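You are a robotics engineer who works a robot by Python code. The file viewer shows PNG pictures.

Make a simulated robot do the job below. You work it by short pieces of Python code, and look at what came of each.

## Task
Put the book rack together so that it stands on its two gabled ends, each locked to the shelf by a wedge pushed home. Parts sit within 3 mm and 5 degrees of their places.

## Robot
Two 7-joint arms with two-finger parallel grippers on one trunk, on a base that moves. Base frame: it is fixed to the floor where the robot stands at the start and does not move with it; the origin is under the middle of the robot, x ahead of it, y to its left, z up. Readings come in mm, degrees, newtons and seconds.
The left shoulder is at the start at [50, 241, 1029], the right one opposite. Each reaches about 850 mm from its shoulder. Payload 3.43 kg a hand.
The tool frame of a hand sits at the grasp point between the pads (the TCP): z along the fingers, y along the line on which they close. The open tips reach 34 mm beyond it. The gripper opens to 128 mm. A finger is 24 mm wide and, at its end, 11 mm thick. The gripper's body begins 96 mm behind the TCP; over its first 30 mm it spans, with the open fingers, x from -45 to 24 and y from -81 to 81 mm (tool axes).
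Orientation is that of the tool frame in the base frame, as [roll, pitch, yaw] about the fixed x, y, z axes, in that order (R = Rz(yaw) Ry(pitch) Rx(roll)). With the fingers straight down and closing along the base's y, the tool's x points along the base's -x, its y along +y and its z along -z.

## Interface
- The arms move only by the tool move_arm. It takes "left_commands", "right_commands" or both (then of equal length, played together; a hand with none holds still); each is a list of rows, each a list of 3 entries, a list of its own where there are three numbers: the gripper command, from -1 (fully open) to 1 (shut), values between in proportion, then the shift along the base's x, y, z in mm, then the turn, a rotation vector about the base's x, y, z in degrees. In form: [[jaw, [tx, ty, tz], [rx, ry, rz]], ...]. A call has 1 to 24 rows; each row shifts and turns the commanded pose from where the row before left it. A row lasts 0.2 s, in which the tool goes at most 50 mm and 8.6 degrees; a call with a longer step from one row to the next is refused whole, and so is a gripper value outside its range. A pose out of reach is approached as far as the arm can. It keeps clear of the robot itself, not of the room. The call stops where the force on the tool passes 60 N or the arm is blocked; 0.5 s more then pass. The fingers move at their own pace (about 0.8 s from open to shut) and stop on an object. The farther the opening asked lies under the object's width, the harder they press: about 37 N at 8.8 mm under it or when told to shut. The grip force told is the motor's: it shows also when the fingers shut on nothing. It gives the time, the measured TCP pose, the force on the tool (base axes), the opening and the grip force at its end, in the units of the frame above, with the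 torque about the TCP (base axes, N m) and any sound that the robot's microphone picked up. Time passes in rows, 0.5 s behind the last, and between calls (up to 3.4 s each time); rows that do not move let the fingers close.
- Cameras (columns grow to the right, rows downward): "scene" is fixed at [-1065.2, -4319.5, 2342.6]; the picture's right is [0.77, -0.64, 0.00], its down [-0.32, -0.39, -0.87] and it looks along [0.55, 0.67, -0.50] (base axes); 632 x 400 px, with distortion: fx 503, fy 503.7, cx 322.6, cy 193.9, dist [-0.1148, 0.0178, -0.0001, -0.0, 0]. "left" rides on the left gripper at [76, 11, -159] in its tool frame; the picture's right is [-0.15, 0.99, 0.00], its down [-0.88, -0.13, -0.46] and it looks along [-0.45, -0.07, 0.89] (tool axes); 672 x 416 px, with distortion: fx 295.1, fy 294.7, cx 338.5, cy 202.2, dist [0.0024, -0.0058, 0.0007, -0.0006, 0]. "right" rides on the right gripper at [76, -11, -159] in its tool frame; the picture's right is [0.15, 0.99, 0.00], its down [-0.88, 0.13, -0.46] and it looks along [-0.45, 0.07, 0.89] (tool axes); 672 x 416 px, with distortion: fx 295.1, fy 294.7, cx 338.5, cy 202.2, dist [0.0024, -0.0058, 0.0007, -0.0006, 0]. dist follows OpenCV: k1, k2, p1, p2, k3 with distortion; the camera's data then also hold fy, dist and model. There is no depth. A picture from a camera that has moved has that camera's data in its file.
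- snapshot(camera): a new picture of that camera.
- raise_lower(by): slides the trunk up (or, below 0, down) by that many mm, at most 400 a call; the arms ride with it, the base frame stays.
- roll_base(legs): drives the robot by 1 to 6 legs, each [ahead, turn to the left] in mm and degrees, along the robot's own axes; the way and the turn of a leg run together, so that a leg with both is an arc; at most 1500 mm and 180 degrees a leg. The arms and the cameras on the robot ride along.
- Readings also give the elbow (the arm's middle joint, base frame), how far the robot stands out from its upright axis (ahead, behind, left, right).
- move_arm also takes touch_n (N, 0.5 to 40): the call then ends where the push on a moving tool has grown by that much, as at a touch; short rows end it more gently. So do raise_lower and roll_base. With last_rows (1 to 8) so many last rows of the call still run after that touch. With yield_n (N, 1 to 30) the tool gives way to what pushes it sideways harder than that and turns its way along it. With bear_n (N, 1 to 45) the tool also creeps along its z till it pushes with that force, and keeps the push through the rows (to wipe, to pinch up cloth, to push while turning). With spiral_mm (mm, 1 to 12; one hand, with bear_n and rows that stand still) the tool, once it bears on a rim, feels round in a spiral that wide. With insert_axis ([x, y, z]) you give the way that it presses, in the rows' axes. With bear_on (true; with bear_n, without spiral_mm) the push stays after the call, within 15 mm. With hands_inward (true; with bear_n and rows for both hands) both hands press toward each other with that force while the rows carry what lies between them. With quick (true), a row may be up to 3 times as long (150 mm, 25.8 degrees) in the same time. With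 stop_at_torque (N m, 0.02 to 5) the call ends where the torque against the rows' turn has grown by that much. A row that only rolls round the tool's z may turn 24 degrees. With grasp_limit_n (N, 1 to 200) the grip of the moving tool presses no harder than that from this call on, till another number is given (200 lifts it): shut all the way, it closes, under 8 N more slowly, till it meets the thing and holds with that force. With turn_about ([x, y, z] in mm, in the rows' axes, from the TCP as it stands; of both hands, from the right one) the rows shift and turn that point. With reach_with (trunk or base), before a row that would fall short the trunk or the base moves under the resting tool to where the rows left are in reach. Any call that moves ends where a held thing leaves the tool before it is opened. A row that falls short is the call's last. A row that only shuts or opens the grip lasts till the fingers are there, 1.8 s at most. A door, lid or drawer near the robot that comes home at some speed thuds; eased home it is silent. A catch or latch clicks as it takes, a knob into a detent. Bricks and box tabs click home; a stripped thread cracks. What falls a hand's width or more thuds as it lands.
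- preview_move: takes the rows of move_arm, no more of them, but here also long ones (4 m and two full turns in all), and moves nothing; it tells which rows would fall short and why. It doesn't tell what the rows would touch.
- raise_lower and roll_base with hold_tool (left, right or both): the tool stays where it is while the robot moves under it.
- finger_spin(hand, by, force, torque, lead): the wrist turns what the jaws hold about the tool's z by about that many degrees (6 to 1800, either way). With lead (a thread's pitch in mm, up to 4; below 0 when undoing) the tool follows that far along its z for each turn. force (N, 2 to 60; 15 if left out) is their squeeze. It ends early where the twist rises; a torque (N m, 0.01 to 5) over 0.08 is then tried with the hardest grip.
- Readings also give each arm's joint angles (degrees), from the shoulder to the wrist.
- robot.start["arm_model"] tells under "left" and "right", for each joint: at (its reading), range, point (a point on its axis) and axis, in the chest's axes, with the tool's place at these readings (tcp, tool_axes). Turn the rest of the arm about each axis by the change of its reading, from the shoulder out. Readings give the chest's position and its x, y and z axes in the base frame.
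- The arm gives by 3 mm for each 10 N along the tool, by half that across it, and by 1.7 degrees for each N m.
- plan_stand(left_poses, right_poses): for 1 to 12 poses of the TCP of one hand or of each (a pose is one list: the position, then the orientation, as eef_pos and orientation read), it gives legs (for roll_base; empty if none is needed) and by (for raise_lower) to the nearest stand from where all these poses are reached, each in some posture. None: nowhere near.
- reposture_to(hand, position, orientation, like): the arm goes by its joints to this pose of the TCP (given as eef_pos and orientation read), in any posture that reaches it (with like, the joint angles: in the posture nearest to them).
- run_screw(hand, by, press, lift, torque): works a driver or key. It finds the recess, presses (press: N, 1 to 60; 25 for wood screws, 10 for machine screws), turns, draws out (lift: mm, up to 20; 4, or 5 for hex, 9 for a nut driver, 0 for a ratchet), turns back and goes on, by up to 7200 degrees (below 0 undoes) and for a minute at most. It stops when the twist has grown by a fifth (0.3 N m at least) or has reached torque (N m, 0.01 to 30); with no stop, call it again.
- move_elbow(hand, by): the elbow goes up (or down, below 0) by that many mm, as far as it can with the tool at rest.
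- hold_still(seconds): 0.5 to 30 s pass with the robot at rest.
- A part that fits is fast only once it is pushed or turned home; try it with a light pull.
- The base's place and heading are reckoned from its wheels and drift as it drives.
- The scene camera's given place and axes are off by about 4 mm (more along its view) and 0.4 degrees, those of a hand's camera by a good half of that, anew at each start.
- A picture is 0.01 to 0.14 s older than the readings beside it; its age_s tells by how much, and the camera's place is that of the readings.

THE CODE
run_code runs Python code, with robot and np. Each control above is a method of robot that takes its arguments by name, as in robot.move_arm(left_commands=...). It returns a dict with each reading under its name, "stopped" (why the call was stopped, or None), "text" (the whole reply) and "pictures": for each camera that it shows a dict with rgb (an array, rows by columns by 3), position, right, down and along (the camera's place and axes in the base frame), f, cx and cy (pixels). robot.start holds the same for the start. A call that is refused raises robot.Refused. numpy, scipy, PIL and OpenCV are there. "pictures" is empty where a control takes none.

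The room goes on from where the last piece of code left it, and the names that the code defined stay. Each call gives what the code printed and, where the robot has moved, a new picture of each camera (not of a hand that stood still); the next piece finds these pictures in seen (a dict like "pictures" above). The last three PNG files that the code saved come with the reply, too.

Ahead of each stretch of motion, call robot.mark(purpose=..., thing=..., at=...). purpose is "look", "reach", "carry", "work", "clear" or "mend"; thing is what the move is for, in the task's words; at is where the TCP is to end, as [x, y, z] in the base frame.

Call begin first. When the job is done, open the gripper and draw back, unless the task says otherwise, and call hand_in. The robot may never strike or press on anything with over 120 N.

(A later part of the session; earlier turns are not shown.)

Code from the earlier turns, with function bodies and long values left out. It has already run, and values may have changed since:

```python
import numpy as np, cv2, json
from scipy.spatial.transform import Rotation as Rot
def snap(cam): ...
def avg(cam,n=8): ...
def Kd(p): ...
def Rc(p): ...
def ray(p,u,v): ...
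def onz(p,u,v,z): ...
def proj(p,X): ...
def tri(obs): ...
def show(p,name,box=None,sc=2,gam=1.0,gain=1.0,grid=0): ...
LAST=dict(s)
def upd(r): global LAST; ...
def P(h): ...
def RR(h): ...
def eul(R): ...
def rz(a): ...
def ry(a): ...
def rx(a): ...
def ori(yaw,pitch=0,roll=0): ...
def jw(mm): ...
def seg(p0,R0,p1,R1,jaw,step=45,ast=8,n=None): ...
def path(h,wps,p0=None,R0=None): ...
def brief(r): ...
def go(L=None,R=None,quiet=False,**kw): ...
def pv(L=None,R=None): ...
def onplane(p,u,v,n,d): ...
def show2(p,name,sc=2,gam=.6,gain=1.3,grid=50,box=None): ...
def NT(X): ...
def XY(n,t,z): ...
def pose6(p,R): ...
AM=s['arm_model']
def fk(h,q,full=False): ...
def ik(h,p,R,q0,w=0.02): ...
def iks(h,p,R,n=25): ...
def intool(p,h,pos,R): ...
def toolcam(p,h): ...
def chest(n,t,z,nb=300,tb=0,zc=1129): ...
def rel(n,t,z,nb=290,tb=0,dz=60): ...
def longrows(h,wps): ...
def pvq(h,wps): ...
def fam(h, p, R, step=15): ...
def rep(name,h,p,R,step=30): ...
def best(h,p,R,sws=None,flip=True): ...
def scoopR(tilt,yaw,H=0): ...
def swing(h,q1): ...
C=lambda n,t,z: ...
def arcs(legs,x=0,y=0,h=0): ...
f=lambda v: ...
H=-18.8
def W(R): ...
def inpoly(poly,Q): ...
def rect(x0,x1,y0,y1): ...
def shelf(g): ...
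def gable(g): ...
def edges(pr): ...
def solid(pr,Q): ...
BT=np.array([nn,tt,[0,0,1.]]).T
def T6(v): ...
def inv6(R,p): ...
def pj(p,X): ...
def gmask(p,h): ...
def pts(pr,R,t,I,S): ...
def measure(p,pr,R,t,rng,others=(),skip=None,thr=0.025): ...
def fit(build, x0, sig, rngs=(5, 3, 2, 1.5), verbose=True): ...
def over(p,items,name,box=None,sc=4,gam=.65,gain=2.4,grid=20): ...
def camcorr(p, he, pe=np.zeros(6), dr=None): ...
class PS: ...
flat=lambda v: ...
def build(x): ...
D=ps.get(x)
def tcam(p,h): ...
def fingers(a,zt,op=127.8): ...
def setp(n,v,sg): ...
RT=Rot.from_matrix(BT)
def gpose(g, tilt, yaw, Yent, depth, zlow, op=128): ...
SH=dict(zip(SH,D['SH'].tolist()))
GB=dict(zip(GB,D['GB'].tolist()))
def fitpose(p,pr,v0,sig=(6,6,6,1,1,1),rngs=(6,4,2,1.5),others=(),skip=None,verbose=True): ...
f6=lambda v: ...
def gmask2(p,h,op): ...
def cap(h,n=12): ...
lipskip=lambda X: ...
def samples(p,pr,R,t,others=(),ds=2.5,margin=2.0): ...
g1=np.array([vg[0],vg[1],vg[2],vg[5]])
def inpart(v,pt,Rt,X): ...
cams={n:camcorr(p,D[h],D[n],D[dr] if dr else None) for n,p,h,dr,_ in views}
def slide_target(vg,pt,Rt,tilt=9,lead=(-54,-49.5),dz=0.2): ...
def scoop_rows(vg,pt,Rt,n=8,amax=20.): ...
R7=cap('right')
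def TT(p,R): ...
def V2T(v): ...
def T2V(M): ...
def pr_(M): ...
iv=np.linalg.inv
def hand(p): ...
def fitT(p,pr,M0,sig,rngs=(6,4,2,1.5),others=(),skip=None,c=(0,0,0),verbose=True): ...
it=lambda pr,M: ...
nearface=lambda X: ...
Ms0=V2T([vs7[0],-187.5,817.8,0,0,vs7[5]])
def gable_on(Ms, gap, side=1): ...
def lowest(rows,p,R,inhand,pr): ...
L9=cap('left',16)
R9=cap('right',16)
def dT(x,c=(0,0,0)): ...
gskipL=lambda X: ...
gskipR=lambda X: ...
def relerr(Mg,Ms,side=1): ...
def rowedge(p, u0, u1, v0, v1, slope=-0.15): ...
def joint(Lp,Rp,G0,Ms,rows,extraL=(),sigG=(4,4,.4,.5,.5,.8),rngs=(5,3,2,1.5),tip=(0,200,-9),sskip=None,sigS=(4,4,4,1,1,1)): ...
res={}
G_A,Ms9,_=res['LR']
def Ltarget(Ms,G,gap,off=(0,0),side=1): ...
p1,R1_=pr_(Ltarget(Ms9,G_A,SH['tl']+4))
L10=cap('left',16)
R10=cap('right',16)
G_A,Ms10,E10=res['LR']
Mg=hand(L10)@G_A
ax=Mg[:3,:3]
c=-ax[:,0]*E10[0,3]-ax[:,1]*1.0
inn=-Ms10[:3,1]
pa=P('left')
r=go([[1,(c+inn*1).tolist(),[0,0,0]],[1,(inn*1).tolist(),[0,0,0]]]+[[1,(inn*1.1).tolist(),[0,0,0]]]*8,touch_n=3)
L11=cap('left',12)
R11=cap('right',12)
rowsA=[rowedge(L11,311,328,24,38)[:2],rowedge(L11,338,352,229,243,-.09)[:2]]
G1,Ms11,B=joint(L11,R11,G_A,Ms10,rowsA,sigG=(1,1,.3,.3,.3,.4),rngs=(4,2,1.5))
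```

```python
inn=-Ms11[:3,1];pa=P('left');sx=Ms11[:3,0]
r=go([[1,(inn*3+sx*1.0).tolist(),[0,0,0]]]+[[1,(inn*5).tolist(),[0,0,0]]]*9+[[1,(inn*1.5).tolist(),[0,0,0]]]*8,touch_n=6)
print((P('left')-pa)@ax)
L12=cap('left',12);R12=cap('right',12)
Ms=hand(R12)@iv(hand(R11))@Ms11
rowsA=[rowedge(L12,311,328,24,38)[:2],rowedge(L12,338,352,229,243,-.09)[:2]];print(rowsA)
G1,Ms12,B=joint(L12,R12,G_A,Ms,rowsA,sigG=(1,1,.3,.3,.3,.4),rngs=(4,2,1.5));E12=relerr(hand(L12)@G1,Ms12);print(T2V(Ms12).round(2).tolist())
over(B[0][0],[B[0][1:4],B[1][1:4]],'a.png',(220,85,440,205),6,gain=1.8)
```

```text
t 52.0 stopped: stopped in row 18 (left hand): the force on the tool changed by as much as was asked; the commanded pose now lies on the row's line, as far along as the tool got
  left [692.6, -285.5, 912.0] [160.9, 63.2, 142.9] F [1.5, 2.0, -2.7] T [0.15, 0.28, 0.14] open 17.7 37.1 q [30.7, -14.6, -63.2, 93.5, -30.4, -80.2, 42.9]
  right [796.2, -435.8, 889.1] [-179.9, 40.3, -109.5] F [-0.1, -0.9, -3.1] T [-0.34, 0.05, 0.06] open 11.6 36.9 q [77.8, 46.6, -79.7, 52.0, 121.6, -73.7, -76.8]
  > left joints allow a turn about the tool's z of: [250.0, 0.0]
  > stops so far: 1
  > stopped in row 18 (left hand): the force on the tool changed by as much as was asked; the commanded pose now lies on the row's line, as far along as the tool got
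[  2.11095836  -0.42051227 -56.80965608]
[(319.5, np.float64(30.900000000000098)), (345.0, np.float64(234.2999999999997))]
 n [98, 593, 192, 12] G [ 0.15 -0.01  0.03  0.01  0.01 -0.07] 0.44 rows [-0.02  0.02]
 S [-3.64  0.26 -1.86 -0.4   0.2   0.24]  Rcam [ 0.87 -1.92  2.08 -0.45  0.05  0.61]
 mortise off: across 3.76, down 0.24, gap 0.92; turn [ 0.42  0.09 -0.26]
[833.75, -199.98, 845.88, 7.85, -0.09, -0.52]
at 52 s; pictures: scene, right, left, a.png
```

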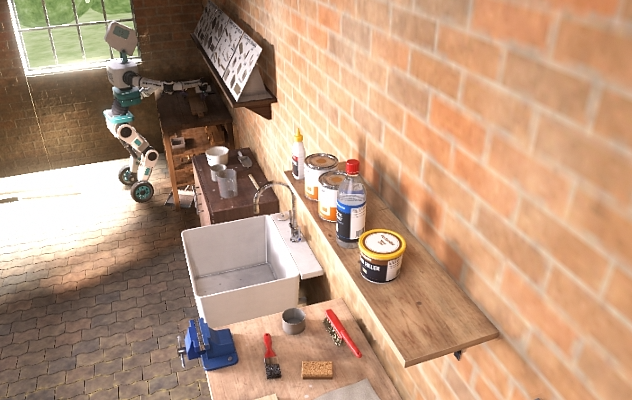

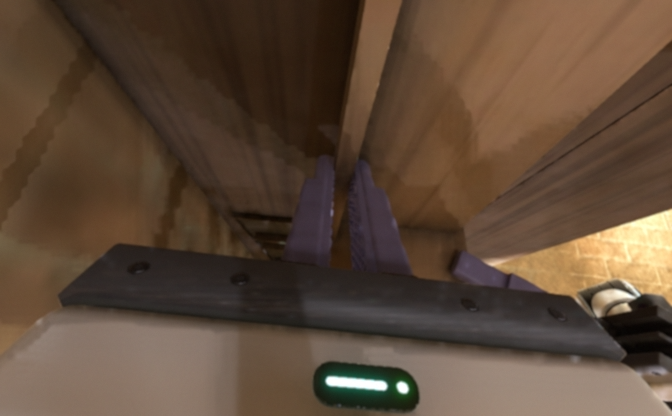

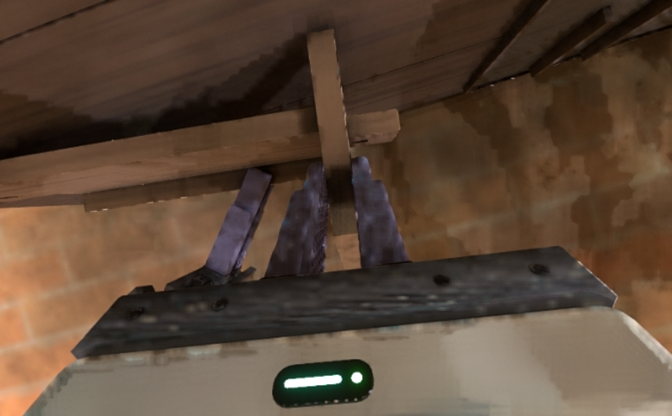

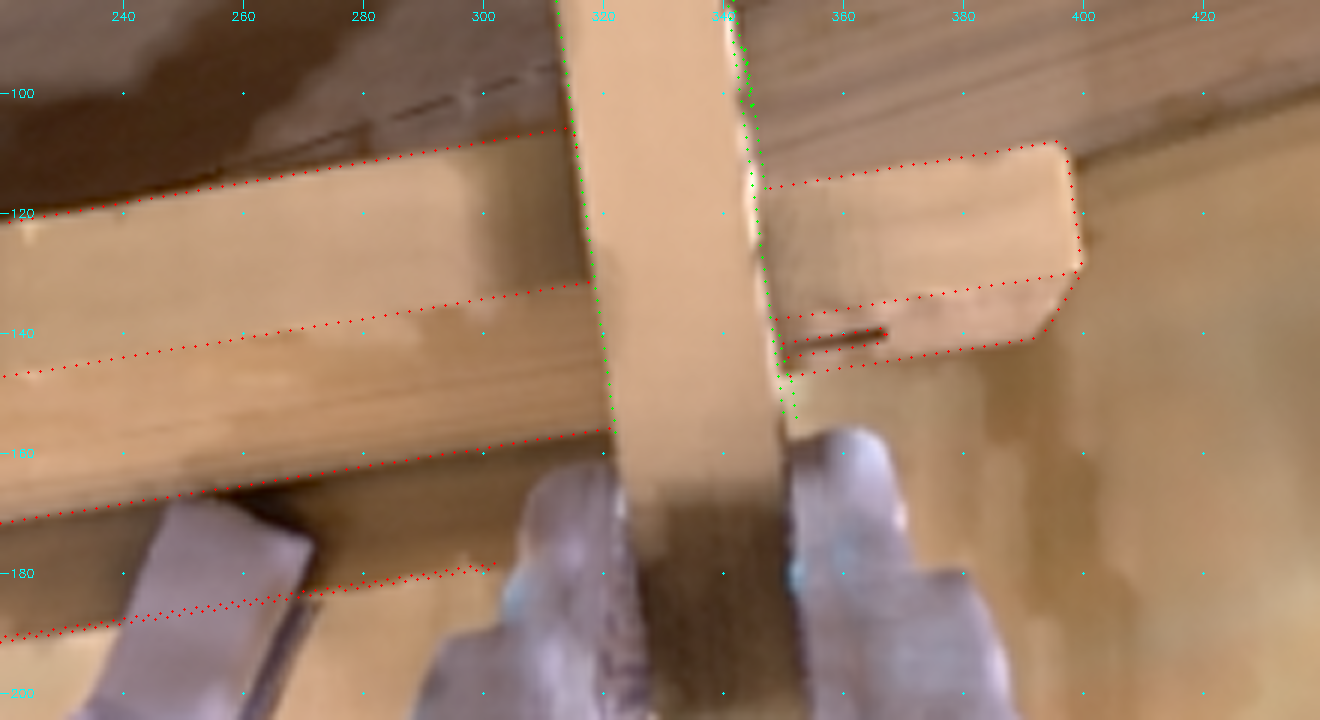

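```python
S_in_R=iv(hand(R7))@Ms0
def inchest(M,phi=None,zc=None):
    c=np.array(LAST['chest position'],float);Rb=Rot.from_matrix(np.array(LAST['chest axes']).T) if phi is None else rz(H+phi)
    if zc: c[2]=zc
    return pr_(iv(TT(c,Rb))@M)
def bestq(h,M,phi=None,zc=None):
    lo,hi=np.array(AM[h]['range']).T;p,R=inchest(M,phi,zc);D_,o=fam(h,p,R,15)
    if not o: return round(D_),None
    ms=[np.min(np.minimum(qb-lo,hi-qb)) for sw,qa,qb,E in o];i=int(np.argmax(ms))
    return round(D_),int(ms[i]),o[i][0],o[i][2].round().astype(int).tolist(),'W',(p-236*R.as_matrix()[:,2]).round().astype(int).tolist()
def rackpose(n,tB,psi,z=868,tilt=0):
    R=RT*rz(180+psi)*rx(-tilt);M=TT(np.zeros(3),R);M[:3,3]=XY(n,tB,z)-R.apply([0,-SH['L'],0]);return M
for phi in(14.8,-2):
  for n,tB,psi in[(830,-20,0),(830,20,0),(790,-20,0),(790,20,0),(790,20,8),(760,0,0)]:
    M=rackpose(n,tB,psi);print(phi,n,tB,psi,'R',bestq('right',M@iv(S_in_R),phi));print('          L',bestq('left',gable_on(M,0,-1)@iv(G_A),phi))
print(inchest(hand(L12))[0]-236*inchest(hand(L12))[1].as_matrix()[:,2])
```

```text
14.8 830 -20 0 R (462, 17, 120, [111, 33, -127, 89, 95, -95, 154], 'W', [509, -206, -32])
          L (409, 25, 75, [68, 2, -93, 103, 3, -87, 87], 'W', [295, -64, -120])
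14.8 830 20 0 R (476, 16, 120, [108, 27, -124, 85, 97, -96, 156], 'W', [519, -167, -32])
          L (388, 31, 90, [79, 8, -103, 109, 10, -84, 98], 'W', [305, -26, -120])
14.8 790 -20 0 R (424, 10, 120, [113, 35, -128, 100, 96, -94, 161], 'W', [471, -195, -32])
          L (379, 23, 45, [43, 1, -77, 111, -16, -91, 65], 'W', [256, -54, -120])
14.8 790 20 0 R (440, 8, 120, [111, 29, -125, 95, 98, -95, 163], 'W', [481, -157, -32])
          L (356, 27, 105, [91, 4, -115, 116, 17, -88, 114], 'W', [266, -15, -120])
14.8 790 20 8 R (446, 18, 120, [111, 30, -125, 94, 93, -94, 154], 'W', [489, -167, -32])
          L (382, 20, 30, [32, -3, -69, 110, -28, -93, 57], 'W', [257, -57, -120])
14.8 760 0 0 R (405, 5, 135, [123, 25, -141, 105, 107, -83, 165], 'W', [447, -168, -32])
          L (346, 25, 30, [29, 2, -70, 119, -25, -90, 53], 'W', [232, -27, -120])
-2 830 -20 0 R (534, 19, 120, [103, 7, -119, 66, 94, -96, 142], 'W', [547, -50, -32])
          L (353, 24, 30, [29, 8, -57, 117, -26, -91, 54], 'W', [301, 24, -120])
-2 830 20 0 R (548, 17, 120, [101, 1, -118, 60, 95, -97, 142], 'W', [546, -10, -32])
          L (329, 21, 15, [15, 5, -43, 122, -29, -82, 39], 'W', [299, 64, -120])
-2 790 -20 0 R (496, 19, 120, [105, 11, -120, 79, 95, -96, 150], 'W', [507, -51, -32])
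          L (327, 21, 15, [16, 2, -53, 123, -37, -89, 44], 'W', [261, 22, -120])
-2 790 20 0 R (511, 17, 120, [104, 5, -118, 74, 97, -97, 151], 'W', [506, -11, -32])
          L (300, 15, 0, [3, -2, -40, 129, -38, -78, 30], 'W', [259, 62, -120])
-2 790 20 8 R (518, 20, 120, [104, 5, -118, 72, 93, -94, 142], 'W', [516, -18, -32])
          L (329, 20, 15, [16, 2, -53, 122, -42, -94, 48], 'W', [262, 20, -120])
-2 760 0 0 R (476, 15, 135, [115, 5, -131, 85, 108, -86, 154], 'W', [476, -32, -32])
          L (295, 14, 0, [2, -2, -48, 130, -44, -82, 34], 'W', [230, 41, -120])
[ 289.38491558 -114.60843196 -123.41945722]
at 52 s; pictures: none, as the robot has not moved
```

```python
def ease(n):
    u=(np.arange(n)+.5)/n;w=np.minimum(1,np.minimum(u,1-u)*n/2.5);return np.cumsum(w)/w.sum()
def interp(M0,M1,u):
    p0,R0_=pr_(M0);p1,R1_=pr_(M1);return TT(p0+(p1-p0)*u,Rot.from_rotvec((R1_*R0_.inv()).as_rotvec()*u)*R0_)
def rowsM(Ms_,jaws):
    if np.isscalar(jaws): jaws=[jaws]*(len(Ms_)-1)
    o=[]
    for a,b,j in zip(Ms_[:-1],Ms_[1:],jaws): o+=seg(*pr_(a),*pr_(b),j,n=1)
    return o
def mv(M0,M1,n): return [interp(M0,M1,u) for u in ease(n)]
still=lambda j,n:[[float(j),[0,0,0],[0,0,0]] for i in range(n)]
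HL=hand(L12);HR=hand(R12);Mnow=HR@S_in_R;print(T2V(Mnow).round(1))
pL,RL=pr_(HL)
Lback=TT(pL+RL.apply([0,0,-62]),RL)
g2=D['g2']+[g1[0]-D['g1'][0],g1[1]-D['g1'][1],g1[2]-D['g1'][2],0]
Lmid=TT(XY(735,230,955),W(rx(-15)*scoopR(15,25)))
Lr=still(jw(56),3)+rowsM([HL]+mv(HL,Lback,4),jw(56))+rowsM([Lback]+mv(Lback,Lmid,12),[jw(56)]*3+[-1]*9)
Mlev=V2T([828,-205,876,0,0,-1]);HR1=Mlev@iv(S_in_R)
Rr=still(1,10)+rowsM([HR]+mv(HR,HR1,9),1)
r=pv(Lr,Rr)
robot.mark(purpose='clear',thing='first gabled end',at=Lback[:3,3].round().tolist())
r=go(Lr[:7]);
```

```text
[ 8.332e+02 -1.959e+02  8.466e+02  8.500e+00  1.000e-01 -9.000e-01]
every row is in reach
t 54.3 stopped: None
  left [639.3, -272.0, 940.2] [160.9, 63.7, 142.5] F [0.0, 0.0, -0.3] T [0.0, 0.01, -0.02] open 56.3 0.0 q [26.7, -14.2, -67.1, 105.3, -33.8, -89.0, 39.6]
  right [797.2, -435.9, 886.4] [-179.3, 40.0, -109.1] F [-0.3, -0.2, -7.1] T [-0.55, -0.15, -0.06] open 11.6 37.2 q [77.7, 47.0, -79.8, 52.9, 121.2, -72.9, -76.4]
  > left joints allow a turn about the tool's z of: [260.0, 0.0]
  > stops so far: 1
at 54 s; pictures: scene, left
```

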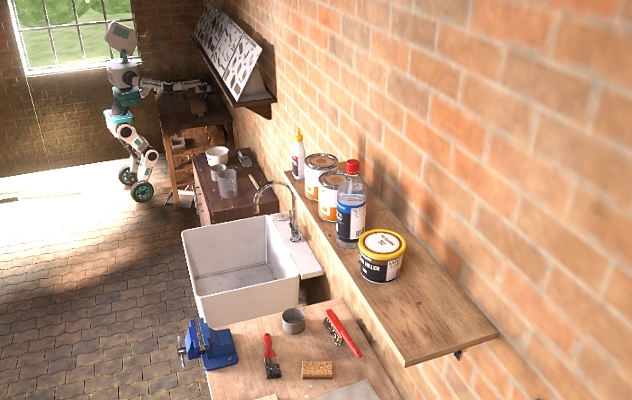

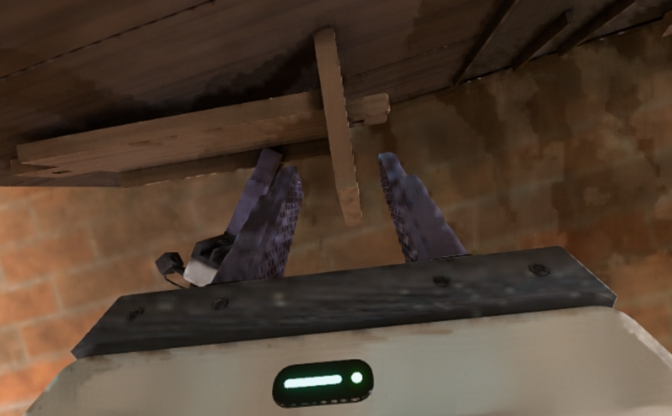

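```python
robot.mark(purpose='carry',thing='shelf with the first end',at=HR1[:3,3].round().tolist())
r=go(Lr[7:],still(1,3)+Rr[10:])
R13=cap('right',12)
Mx,q=fitT(R13,shelf(SH),hand(R13)@S_in_R,(3,3,3,2,2,1),(6,4,2,1.5),skip=lipskip,c=(59,60,10))
Mx9,q_=fitT(R9,shelf(SH),hand(R9)@S_in_R,(3,3,3,2,2,1),(6,4,2,1.5),skip=lipskip,c=(59,60,10))
print(T2V(hand(R13)@S_in_R).round(1).tolist())
over(q,[it(shelf(SH),Mx),it(gable(GB),gable_on(Mx,0))],'a.png',(280,0,672,290),3,gain=1.8)
```

```text
t 57.2 stopped: None
  left [771.2, -19.2, 956.8] [110.2, 7.5, 94.9] F [0.5, -0.8, -0.6] T [0.03, 0.04, 0.01] open 127.8 0.1 q [46.1, 26.7, -63.6, 119.4, -12.7, -91.0, -12.9]
  right [791.3, -437.3, 911.3] [-179.5, 31.9, -109.4] F [-0.1, 0.1, -8.5] T [-0.15, -0.46, -0.03] open 11.6 37.1 q [83.7, 47.1, -82.8, 57.4, 114.3, -76.2, -68.1]
  > left joints allow a turn about the tool's z of: [240.0, -140.0]
  > right joints allow a turn about the tool's z of: [250.0, -100.0]
  > stops so far: 1
n [260] rms 0.12
 change [-0.28, 4.07, -4.4, -1.0, 0.2, 0.13] sd [0.11, 0.98, 0.44, 0.09, 0.15, 0.05]
n [261] rms 0.14
 change [-0.17, 2.36, -3.75, -0.28, 0.45, 0.1] sd [0.1, 0.75, 0.43, 0.09, 0.15, 0.05]
[829.3, -204.3, 874.8, 0.1, -0.3, -1.0]
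at 57 s; pictures: scene, right, left, a.png
```

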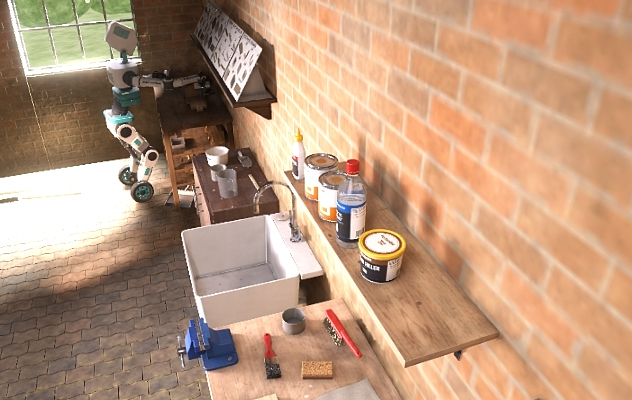

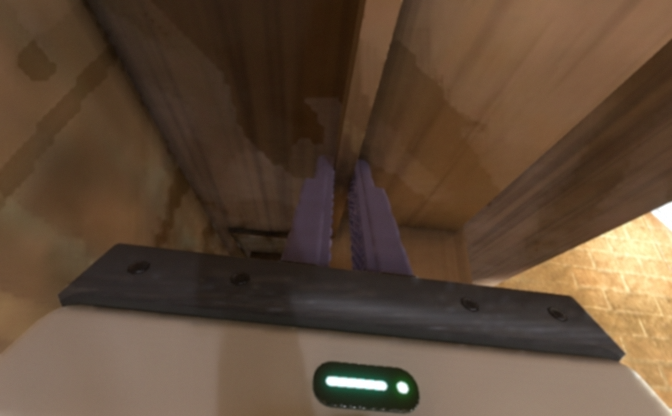

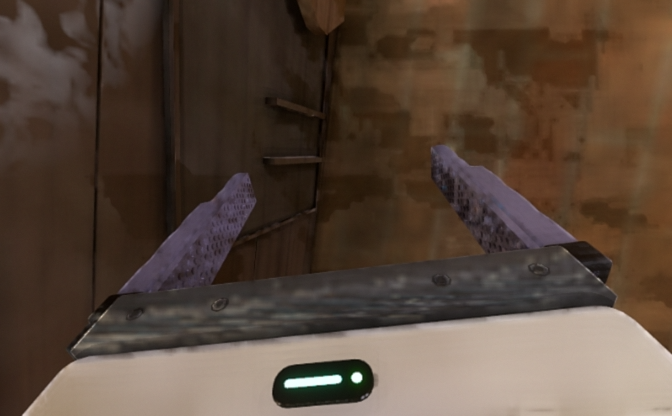

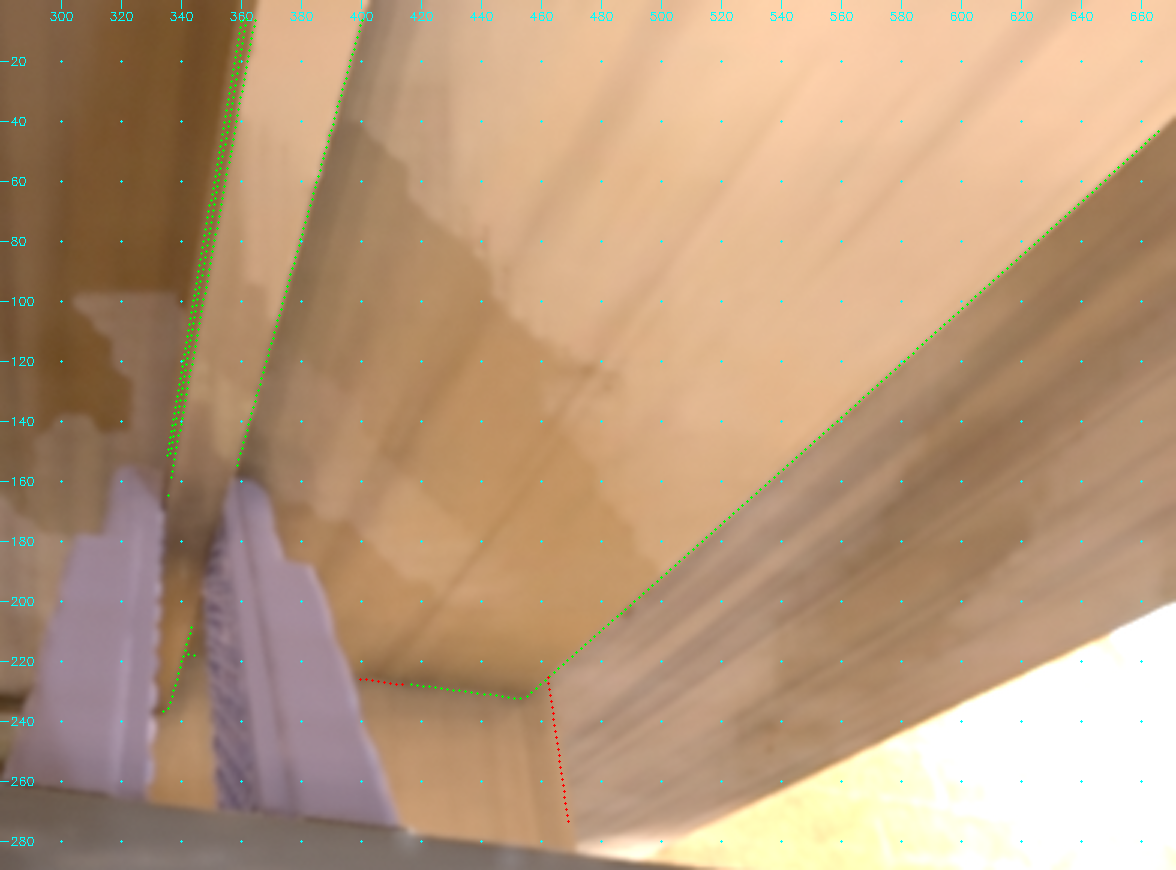

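```python
HR=hand(R13);M0=HR@S_in_R;v0=T2V(M0);Mf=rackpose(795,-10,2,z=874);vf=T2V(Mf);print(vf.round(1))
gp_=np.array([59,45,0,1.]);a0=(M0@gp_)[:3];a1=(Mf@gp_)[:3]
seq=[HR]
for u in ease(24):
    R=RT*rz(v0[5]+(-178-v0[5])*u)*Rot.from_euler('xy',v0[3:5]*(1-u),degrees=True);M=TT(np.zeros(3),R);M[:3,3]=a0+(a1-a0)*u-R.apply(gp_[:3]);seq.append(M@iv(S_in_R))
Rr=rowsM(seq,1);print(max(np.linalg.norm(r_[2]) for r_ in Rr))
V=np.vstack([edges(shelf(SH)).reshape(-1,3),edges(gable(GB)).reshape(-1,3)@gable_on(np.eye(4),0)[:3,:3].T+gable_on(np.eye(4),0)[:3,3]])
X=np.vstack([(V@(M@S_in_R)[:3,:3].T+(M@S_in_R)[:3,3])@BT for M in seq]);print(X.min(0).round(),X.max(0).round())
HL=TT(P('left'),RR('left'));p,R=gpose(g2,10,25,-44,-18,816);print(NT(p))
Hm=TT(XY(800,440,935),R)
Lr=rowsM([HL]+[interp(HL,Hm,u) for u in(.06,.18,.33,.5,.67,.84,1)]+[interp(Hm,TT(p,R),u) for u in(.45,.75,.93,1)],-1)
r=pv(Lr,Rr)
```

```text
[ 800.2 -158.9  874.     0.     0.  -178. ]
8.193138741861466
[ 559. -414.  811.] [984.  66. 987.]
[828.9 465.8 895.9]
every row is in reach
at 57 s; pictures: scene
```

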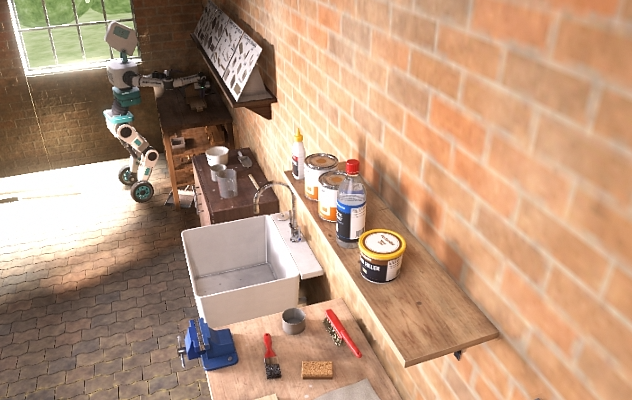

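```python
robot.mark(purpose='carry',thing='shelf with the first end',at=seq[-1][:3,3].round().tolist())
r=go(Lr,Rr);print(NT(r['left_elbow']),NT(r['right_elbow']))
R14=cap('right',12);L14=cap('left',12)
Mx,q=fitT(R14,shelf(SH),hand(R14)@S_in_R,(3,3,3,2,2,1),(6,4,2,1.5),skip=lipskip,c=(59,60,10))
print(T2V(hand(R14)@S_in_R).round(1).tolist())
over(q,[it(shelf(SH),Mx),it(gable(GB),gable_on(Mx,0))],'a.png',(280,0,672,290),3,gain=1.8)
vg,qL=fitpose(L14,gable(GB),f6(g2),(5,5,5,.2,.2,1))
print(inpart(vg,L14['tp2'],L14['tR'],[[11.7,-64,34],[-11.7,-64,34],[11.7,-75,30],[-11.7,-75,30],[24,-81,-96],[-45,-81,-96]]).round(1))
over(qL,[(gable(GB),*T6(vg))],'b.png',(0,0,400,300),3,grid=20)
```

```text
t 63.0 stopped: None
  left [935.9, 172.7, 894.5] [99.0, -3.9, 100.3] F [0.5, -0.5, 0.0] T [-0.03, -0.01, -0.01] open 127.8 0.1 q [46.9, 39.6, -62.2, 83.7, -24.7, -52.3, -3.3]
  right [633.8, -434.8, 909.3] [-179.9, 31.6, 73.4] F [0.1, 0.6, -9.1] T [0.11, 0.46, 0.0] open 11.6 36.7 q [101.9, 38.8, -110.9, 97.5, 86.3, -105.1, 158.5]
  > left joints allow a turn about the tool's z of: [220.0, -260.0]
  > right joints allow a turn about the tool's z of: [10.0, -330.0]
  > stops so far: 1
[347.3 449.7 973. ] [ 622.  -353.2 1184.4]
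n [263] rms 0.13
 change [0.17, -0.11, -2.38, -0.92, -0.81, 0.15] sd [0.12, 0.68, 0.46, 0.08, 0.15, 0.05]
[798.7, -158.2, 874.0, -0.2, 0.1, -178.0]
n [298] rms 0.16
pose [935.64, 540.59, 839.09, 0.1, -0.05, 4.1] sd [0.25, 0.09, 0.1, 0.06, 0.05, 0.12]
[[ -96.9  -43.3  -11.1]
 [ -87.   -64.4  -12.7]
 [-102.3  -45.1  -21.3]
 [ -92.4  -66.2  -22.9]
 [-220.7  -87.8   -6.6]
 [-191.6 -150.1  -11.2]]
at 63 s; pictures: scene, right, left, a.png, b.png
```

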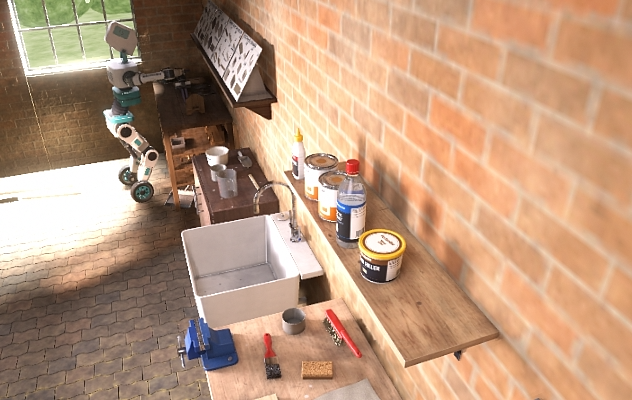

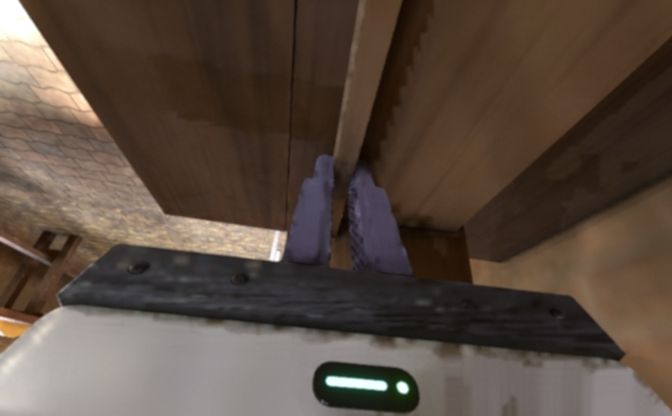

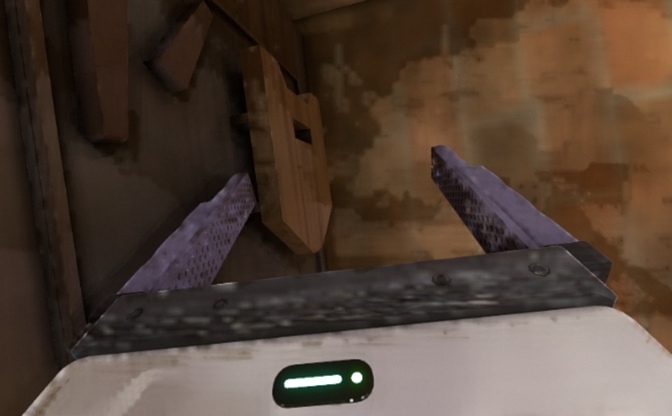

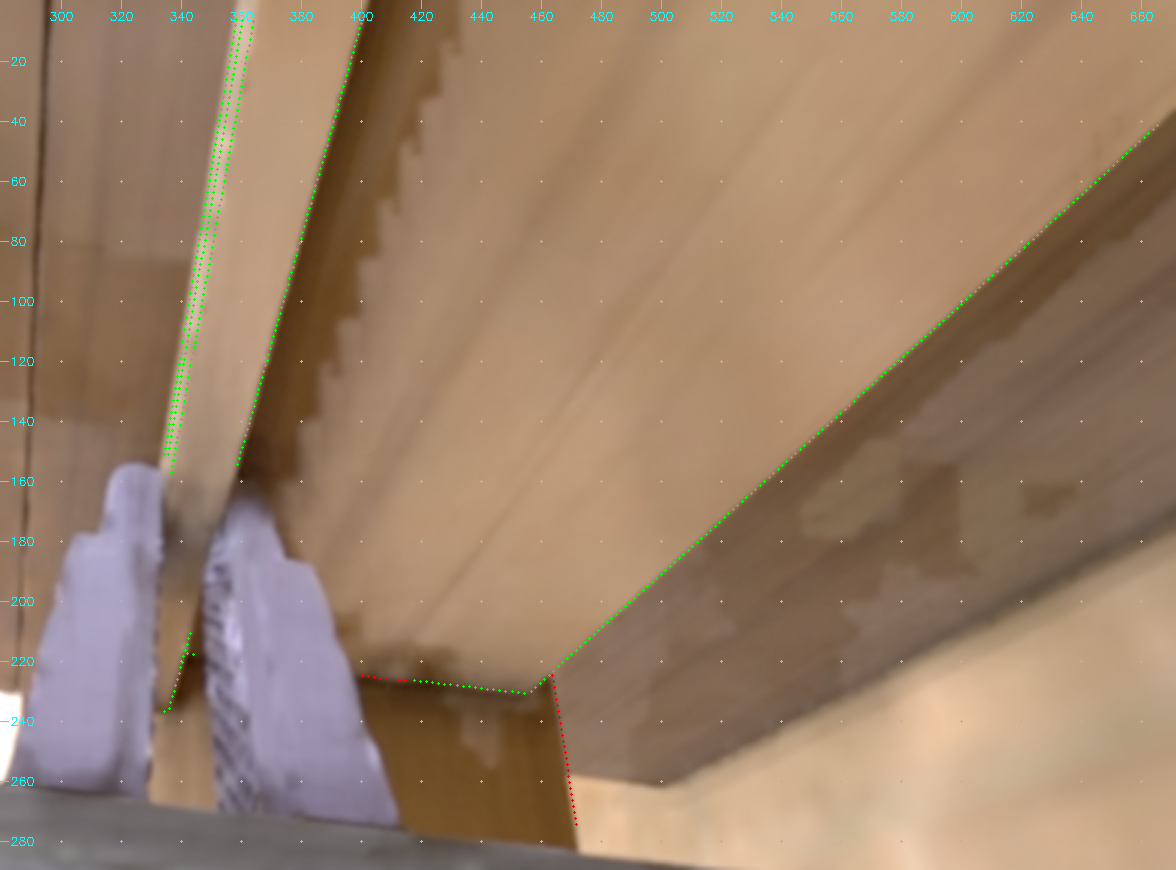

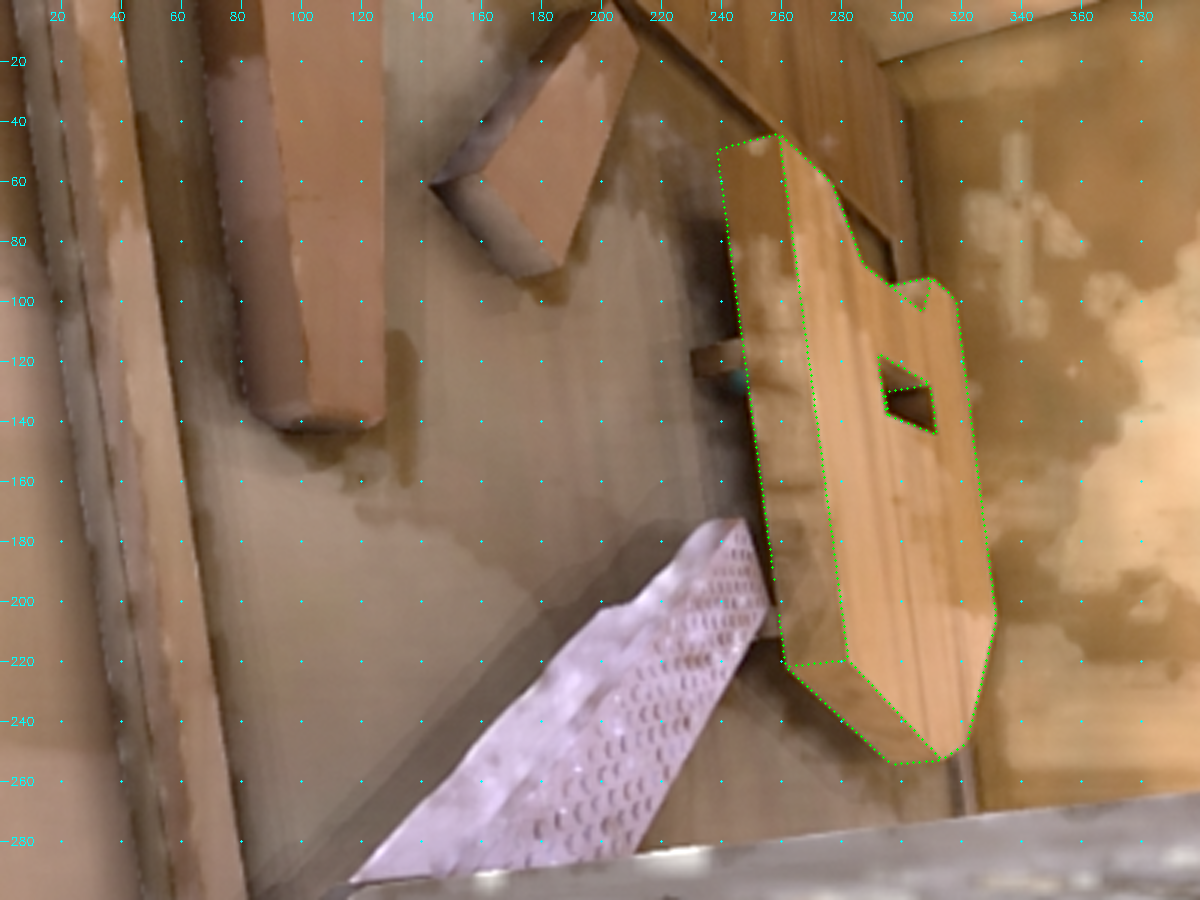

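```python
R_,t_=flat(D['g2'])
for uv in[(355.5,128),(360.5,128),(388,126.5),(393,126.5)]: print((R_.T@(onplane(cams['L2'],*uv,R_[:,0],R_[:,0]@t_-73)-t_)).round(1))
Rg,tg=flat([vg[0],vg[1],vg[2],vg[5]]);R=Rot.from_matrix(Rg)*scoopR(9,25);c=np.array([-11.7,-64,34.])
pa=tg+Rg@np.array([-81,-63,-21.2])-R.apply(c);pb=tg+Rg@np.array([-53.5,-52.3,-21.3])-R.apply(c)
HL=hand(L14);Ha=TT(pa,R);Hb=TT(pb,R);print(NT(pa),NT(pb))
S_in_R2=S_in_R@dT([0,0,0,-.7,-.4,0],(59,60,10))
HR=hand(R14);Mt=rackpose(795,-10,2,z=867.6,tilt=1.0);HRt=Mt@iv(S_in_R2);print(T2V(HR).round(1),T2V(HRt).round(1))
robot.mark(purpose='reach',thing='second gabled end',at=pb.round().tolist())
r=go(rowsM([HL]+mv(HL,Ha,4),-1)+still(-1,2),rowsM([HR]+mv(HR,HRt,6),1))
L15=cap('left',10);vg15,qL=fitpose(L15,gable(GB),vg,(3,3,3,.2,.2,.5),(4,2,1.5))
print(inpart(vg15,L15['tp2'],L15['tR'],[[11.7,-64,34],[-11.7,-64,34],[11.7,-75,30],[-11.7,-75,30]]).round(1))
over(qL,[(gable(GB),*T6(vg15))],'b.png',(190,30,360,280),4,grid=10)
```

```text
[-73.  -73.6 -24. ]
[-73.  -62.9 -23.1]
[-73.   -3.6 -23.2]
[-73.    7.1 -22.4]
[834.4 466.4 886.7] [861.  479.  886.6]
[ 739.7 -206.9  909.6 -179.9   31.6   92.2] [ 741.1 -207.7  900.   179.7   31.5   92. ]
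t 64.4 stopped: None
  left [940.6, 172.7, 887.0] [98.2, -3.8, 99.9] F [-0.9, 0.0, 0.1] T [0.03, 0.01, 0.0] open 127.8 0.0 q [46.5, 38.5, -62.3, 81.0, -27.3, -50.2, -1.3]
  right [635.6, -437.1, 901.2] [179.7, 31.9, 73.4] F [-0.3, 0.9, -6.9] T [-0.16, 0.43, -0.03] open 11.6 37.0 q [100.9, 38.5, -111.4, 97.2, 85.2, -104.4, 158.9]
  > left joints allow a turn about the tool's z of: [220.0, -270.0]
  > right joints allow a turn about the tool's z of: [10.0, -330.0]
  > stops so far: 1
n [312] rms 0.15
pose [934.94, 540.5, 839.84, 0.09, -0.22, 4.19] sd [0.24, 0.09, 0.09, 0.05, 0.05, 0.12]
[[-91.  -41.5 -19.2]
 [-81.3 -62.7 -20.7]
 [-96.3 -43.1 -29.4]
 [-86.6 -64.4 -31. ]]
at 64 s; pictures: scene, right, left, b.png
```

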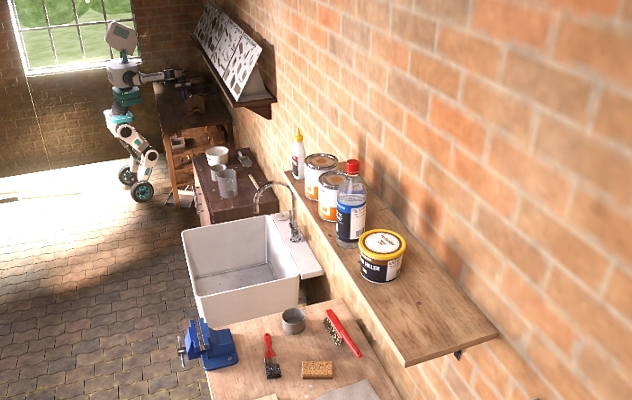

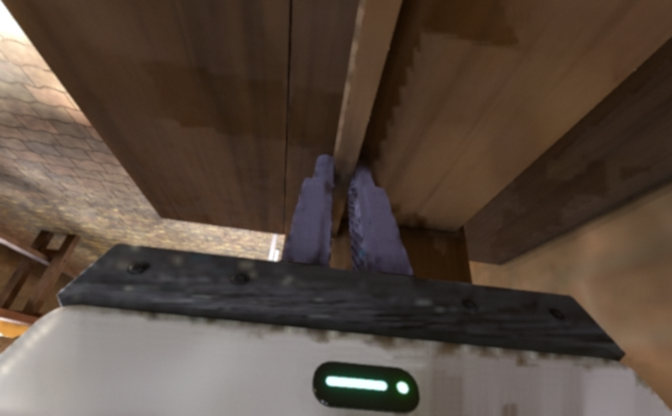

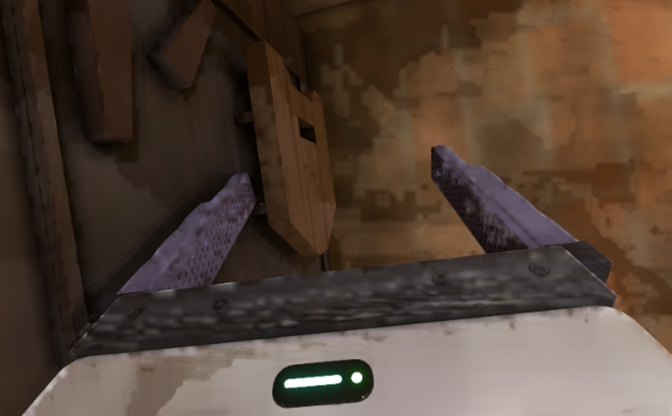

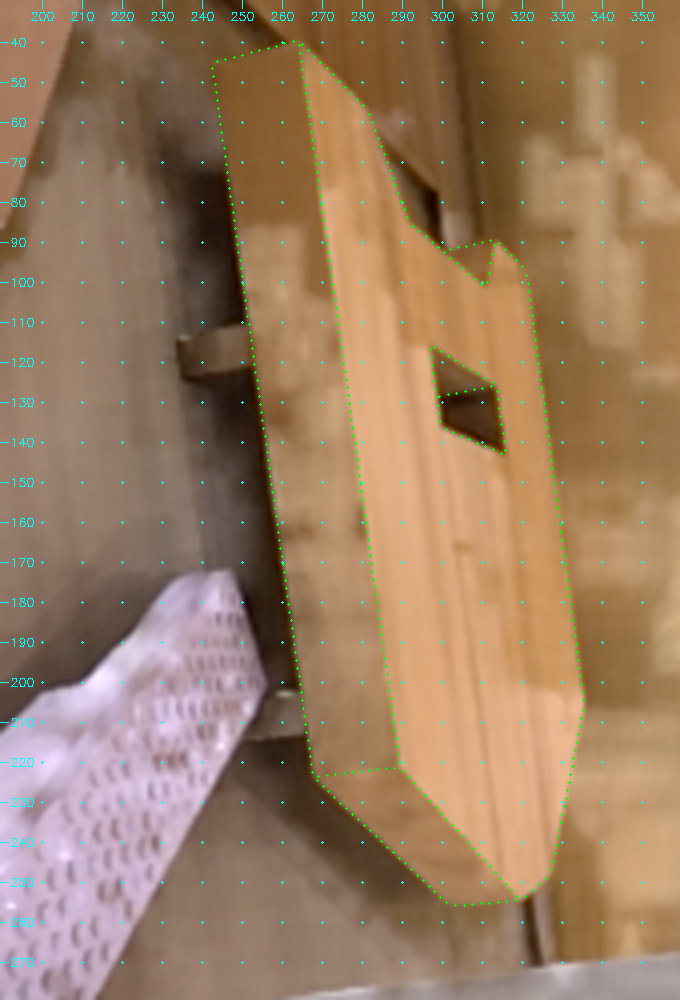

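```python
Rg,tg=T6(vg15);d=Rg@np.array([27.8,10.8,-.5]);d1=Rg@np.array([3.5,2.0,-.5])
robot.mark(purpose='reach',thing='second gabled end',at=(P('left')+d).round().tolist())
r=go([[-1,d1.tolist(),[0,0,0]]]+[[-1,((d-d1)/5).tolist(),[0,0,0]]]*5,touch_n=5)
L16=cap('left');vg16,qL=fitpose(L16,gable(GB),vg15,(3,3,3,.2,.5,.5),(4,2,1.5))
cc=inpart(vg16,L16['tp2'],L16['tR'],[[11.7,-64,34],[-11.7,-64,34],[11.7,-64,10],[-11.7,-64,10]]);print(cc.round(1))
if not r['stopped'] and cc[1,0]>-56:
    rows,pe,Re=scoop_rows(vg16,L16['tp2'],L16['tR'])
    r=go(rows+still(1,2))
    L17=cap('left');show2(L17,'a.png',3,.65,2.4,20,(180,0,480,300))
    print(rowedge(L17,311,328,20,42),rowedge(L17,338,352,222,243,-.09))
```

```text
t 66.0 stopped: None
  left [968.5, 177.0, 886.6] [98.3, -3.9, 99.8] F [-0.9, 0.3, 1.1] T [-0.03, 0.08, 0.0] open 127.7 0.1 q [49.3, 34.8, -62.0, 72.2, -27.6, -45.3, -1.0]
  right [635.4, -437.0, 901.2] [179.7, 31.9, 73.4] F [0.6, 0.3, -7.2] T [-0.2, 0.41, 0.05] open 11.6 37.1 q [100.9, 38.5, -111.4, 97.2, 85.2, -104.4, 158.9]
  > left joints allow a turn about the tool's z of: [220.0, -270.0]
  > stops so far: 1
n [316] rms 0.17
pose [934.67, 540.65, 839.28, 0.14, -0.16, 4.07] sd [0.18, 0.07, 0.08, 0.05, 0.04, 0.09]
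[[-64.  -30.6 -19.7]
 [-54.3 -51.8 -21.3]
 [-85.5 -40.6 -16.2]
 [-75.8 -61.9 -17.8]]
t 69.8 stopped: None
  left [971.2, 176.1, 884.8] [107.7, -8.2, 98.9] F [2.0, -0.4, 0.3] T [-0.2, -0.23, -0.06] open 17.6 37.0 q [54.4, 35.7, -64.2, 73.4, -9.0, -48.4, -17.4]
  right [635.6, -437.1, 901.0] [179.7, 31.9, 73.4] F [1.1, 0.0, -6.9] T [-0.14, 0.37, 0.0] open 11.6 37.1 q [100.9, 38.5, -111.4, 97.2, 85.2, -104.4, 158.9]
  > left joints allow a turn about the tool's z of: [210.0, -240.0]
  > stops so far: 1
(319.5, np.float64(29.400000000000134), np.float64(33.07146475441474)) (345.0, np.float64(232.7999999999994), np.float64(26.14806182899384))
at 70 s; pictures: scene, left, a.png
```

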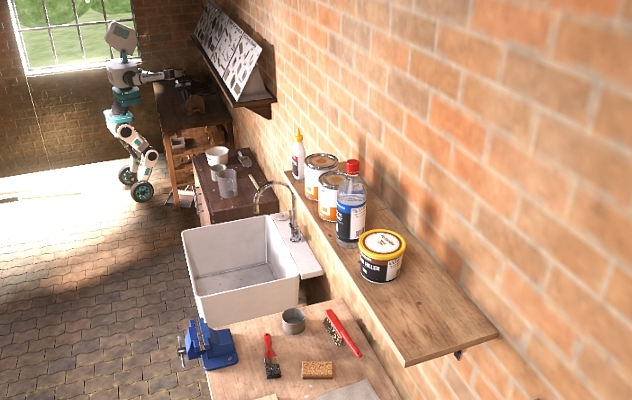

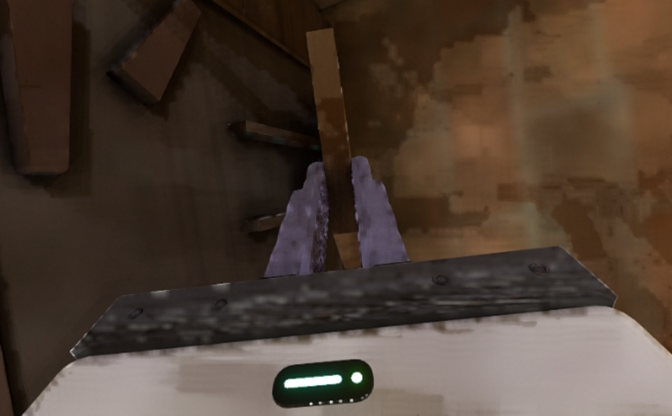

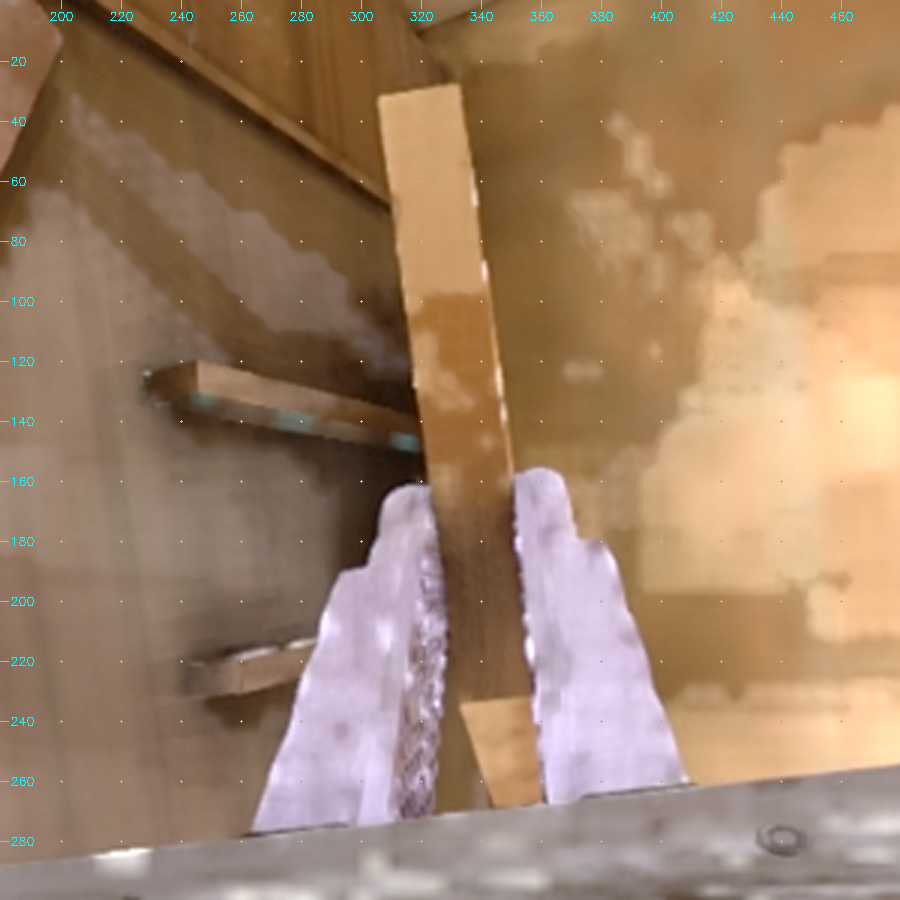

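```python
G_B=G_A@dT([0,1.0,0,0,0,0])
R17=cap('right',8);Ms=hand(R17)@S_in_R2;print(T2V(Ms).round(2).tolist())
pre=gable_on(Ms,SH['tl']+35,-1)@iv(G_B);hi=pre.copy();hi[2,3]+=85
HL=hand(L17);H1=HL.copy();H1[:3,3]+=XY(-25,-5,55)
seq=[HL]+[interp(HL,H1,u) for u in(.2,.55,1)]+[interp(H1,hi,u) for u in np.cumsum([.07]+[.085]*10+[.055,.025])]
Lr=rowsM(seq,1);print(max(np.linalg.norm(r_[2]) for r_ in Lr),max(np.linalg.norm(r_[1]) for r_ in Lr))
print(lowest(Lr,*pr_(HL),G_B,gable(GB)))
p2,R2_=pr_(gable_on(Ms,SH['tl']+4,-1)@iv(G_B));p3,R3_=pr_(gable_on(Ms,0,-1)@iv(G_B))
r=pv(Lr+seg(*pr_(hi),p2,R2_,1,n=2)+seg(p2,R2_,p3,R3_,1,n=3))
```

```text
[800.42, -159.3, 865.76, -0.6, 0.02, -177.8]
7.689997489379611 35.076253252306
[[ 833.  852.  877.  872.  867.  863.  860.  859.  859.  860.  863.  868.
   874.  882.  888.  890.]
 [ 418.  416.  414.  385.  351.  319.  288.  258.  230.  203.  177.  152.
   128.  105.   90.   81.]
 [1018. 1010.  998.  990.  980.  969.  959.  948.  937.  925.  913.  902.
   889.  877.  870.  866.]]
every row is in reach
at 70 s; pictures: scene
```

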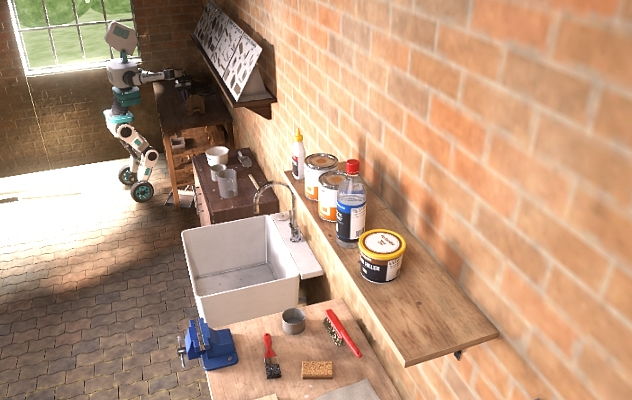

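```python
robot.mark(purpose='carry',thing='second gabled end',at=hi[:3,3].round().tolist())
r=go(Lr+still(1,2));print(NT(r['left_elbow']))
L18=cap('left',16);R18=cap('right',8)
Ms=hand(R18)@S_in_R2
print(rowedge(L18,311,328,20,42),rowedge(L18,338,352,226,240,-.09))
Mg=hand(L18)@G_B
Ms18,q=fitT(L18,shelf(SH),Ms,(4,4,4,1,1,.5),(6,4,2,1.5),others=[it(gable(GB),Mg)],c=(0,-200,-9));print(T2V(Ms18).round(2).tolist())
over(q,[it(gable(GB),Mg),it(shelf(SH),Ms18),it(gable(GB),gable_on(Ms18,0))],'a.png',(0,0,400,290),3,gain=1.8)
```

```text
t 73.7 stopped: None
  left [692.0, -137.8, 1000.4] [178.3, 64.0, 160.9] F [0.7, 0.2, -3.7] T [0.07, 0.2, 0.0] open 17.6 37.0 q [36.9, 5.2, -52.9, 126.5, -10.2, -96.6, 40.7]
  right [635.7, -436.9, 901.0] [179.8, 31.9, 73.4] F [0.4, 0.6, -7.1] T [-0.16, 0.4, 0.01] open 11.6 37.3 q [100.8, 38.5, -111.4, 97.2, 85.2, -104.4, 158.9]
  > left joints allow a turn about the tool's z of: [330.0, -60.0]
  > stops so far: 1
[396.  285.1 896.6]
(319.5, np.float64(29.500000000000135), np.float64(31.455198839870974)) (345.0, np.float64(232.69999999999962), np.float64(9.659101876285924))
n [597] rms 0.26
 change [2.67, -6.82, 0.47, 0.13, -1.06, -0.16] sd [0.28, 0.15, 0.17, 0.06, 0.05, 0.11]
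[797.07, -152.46, 866.67, -0.47, -1.12, -178.01]
at 74 s; pictures: scene, left, a.png
```

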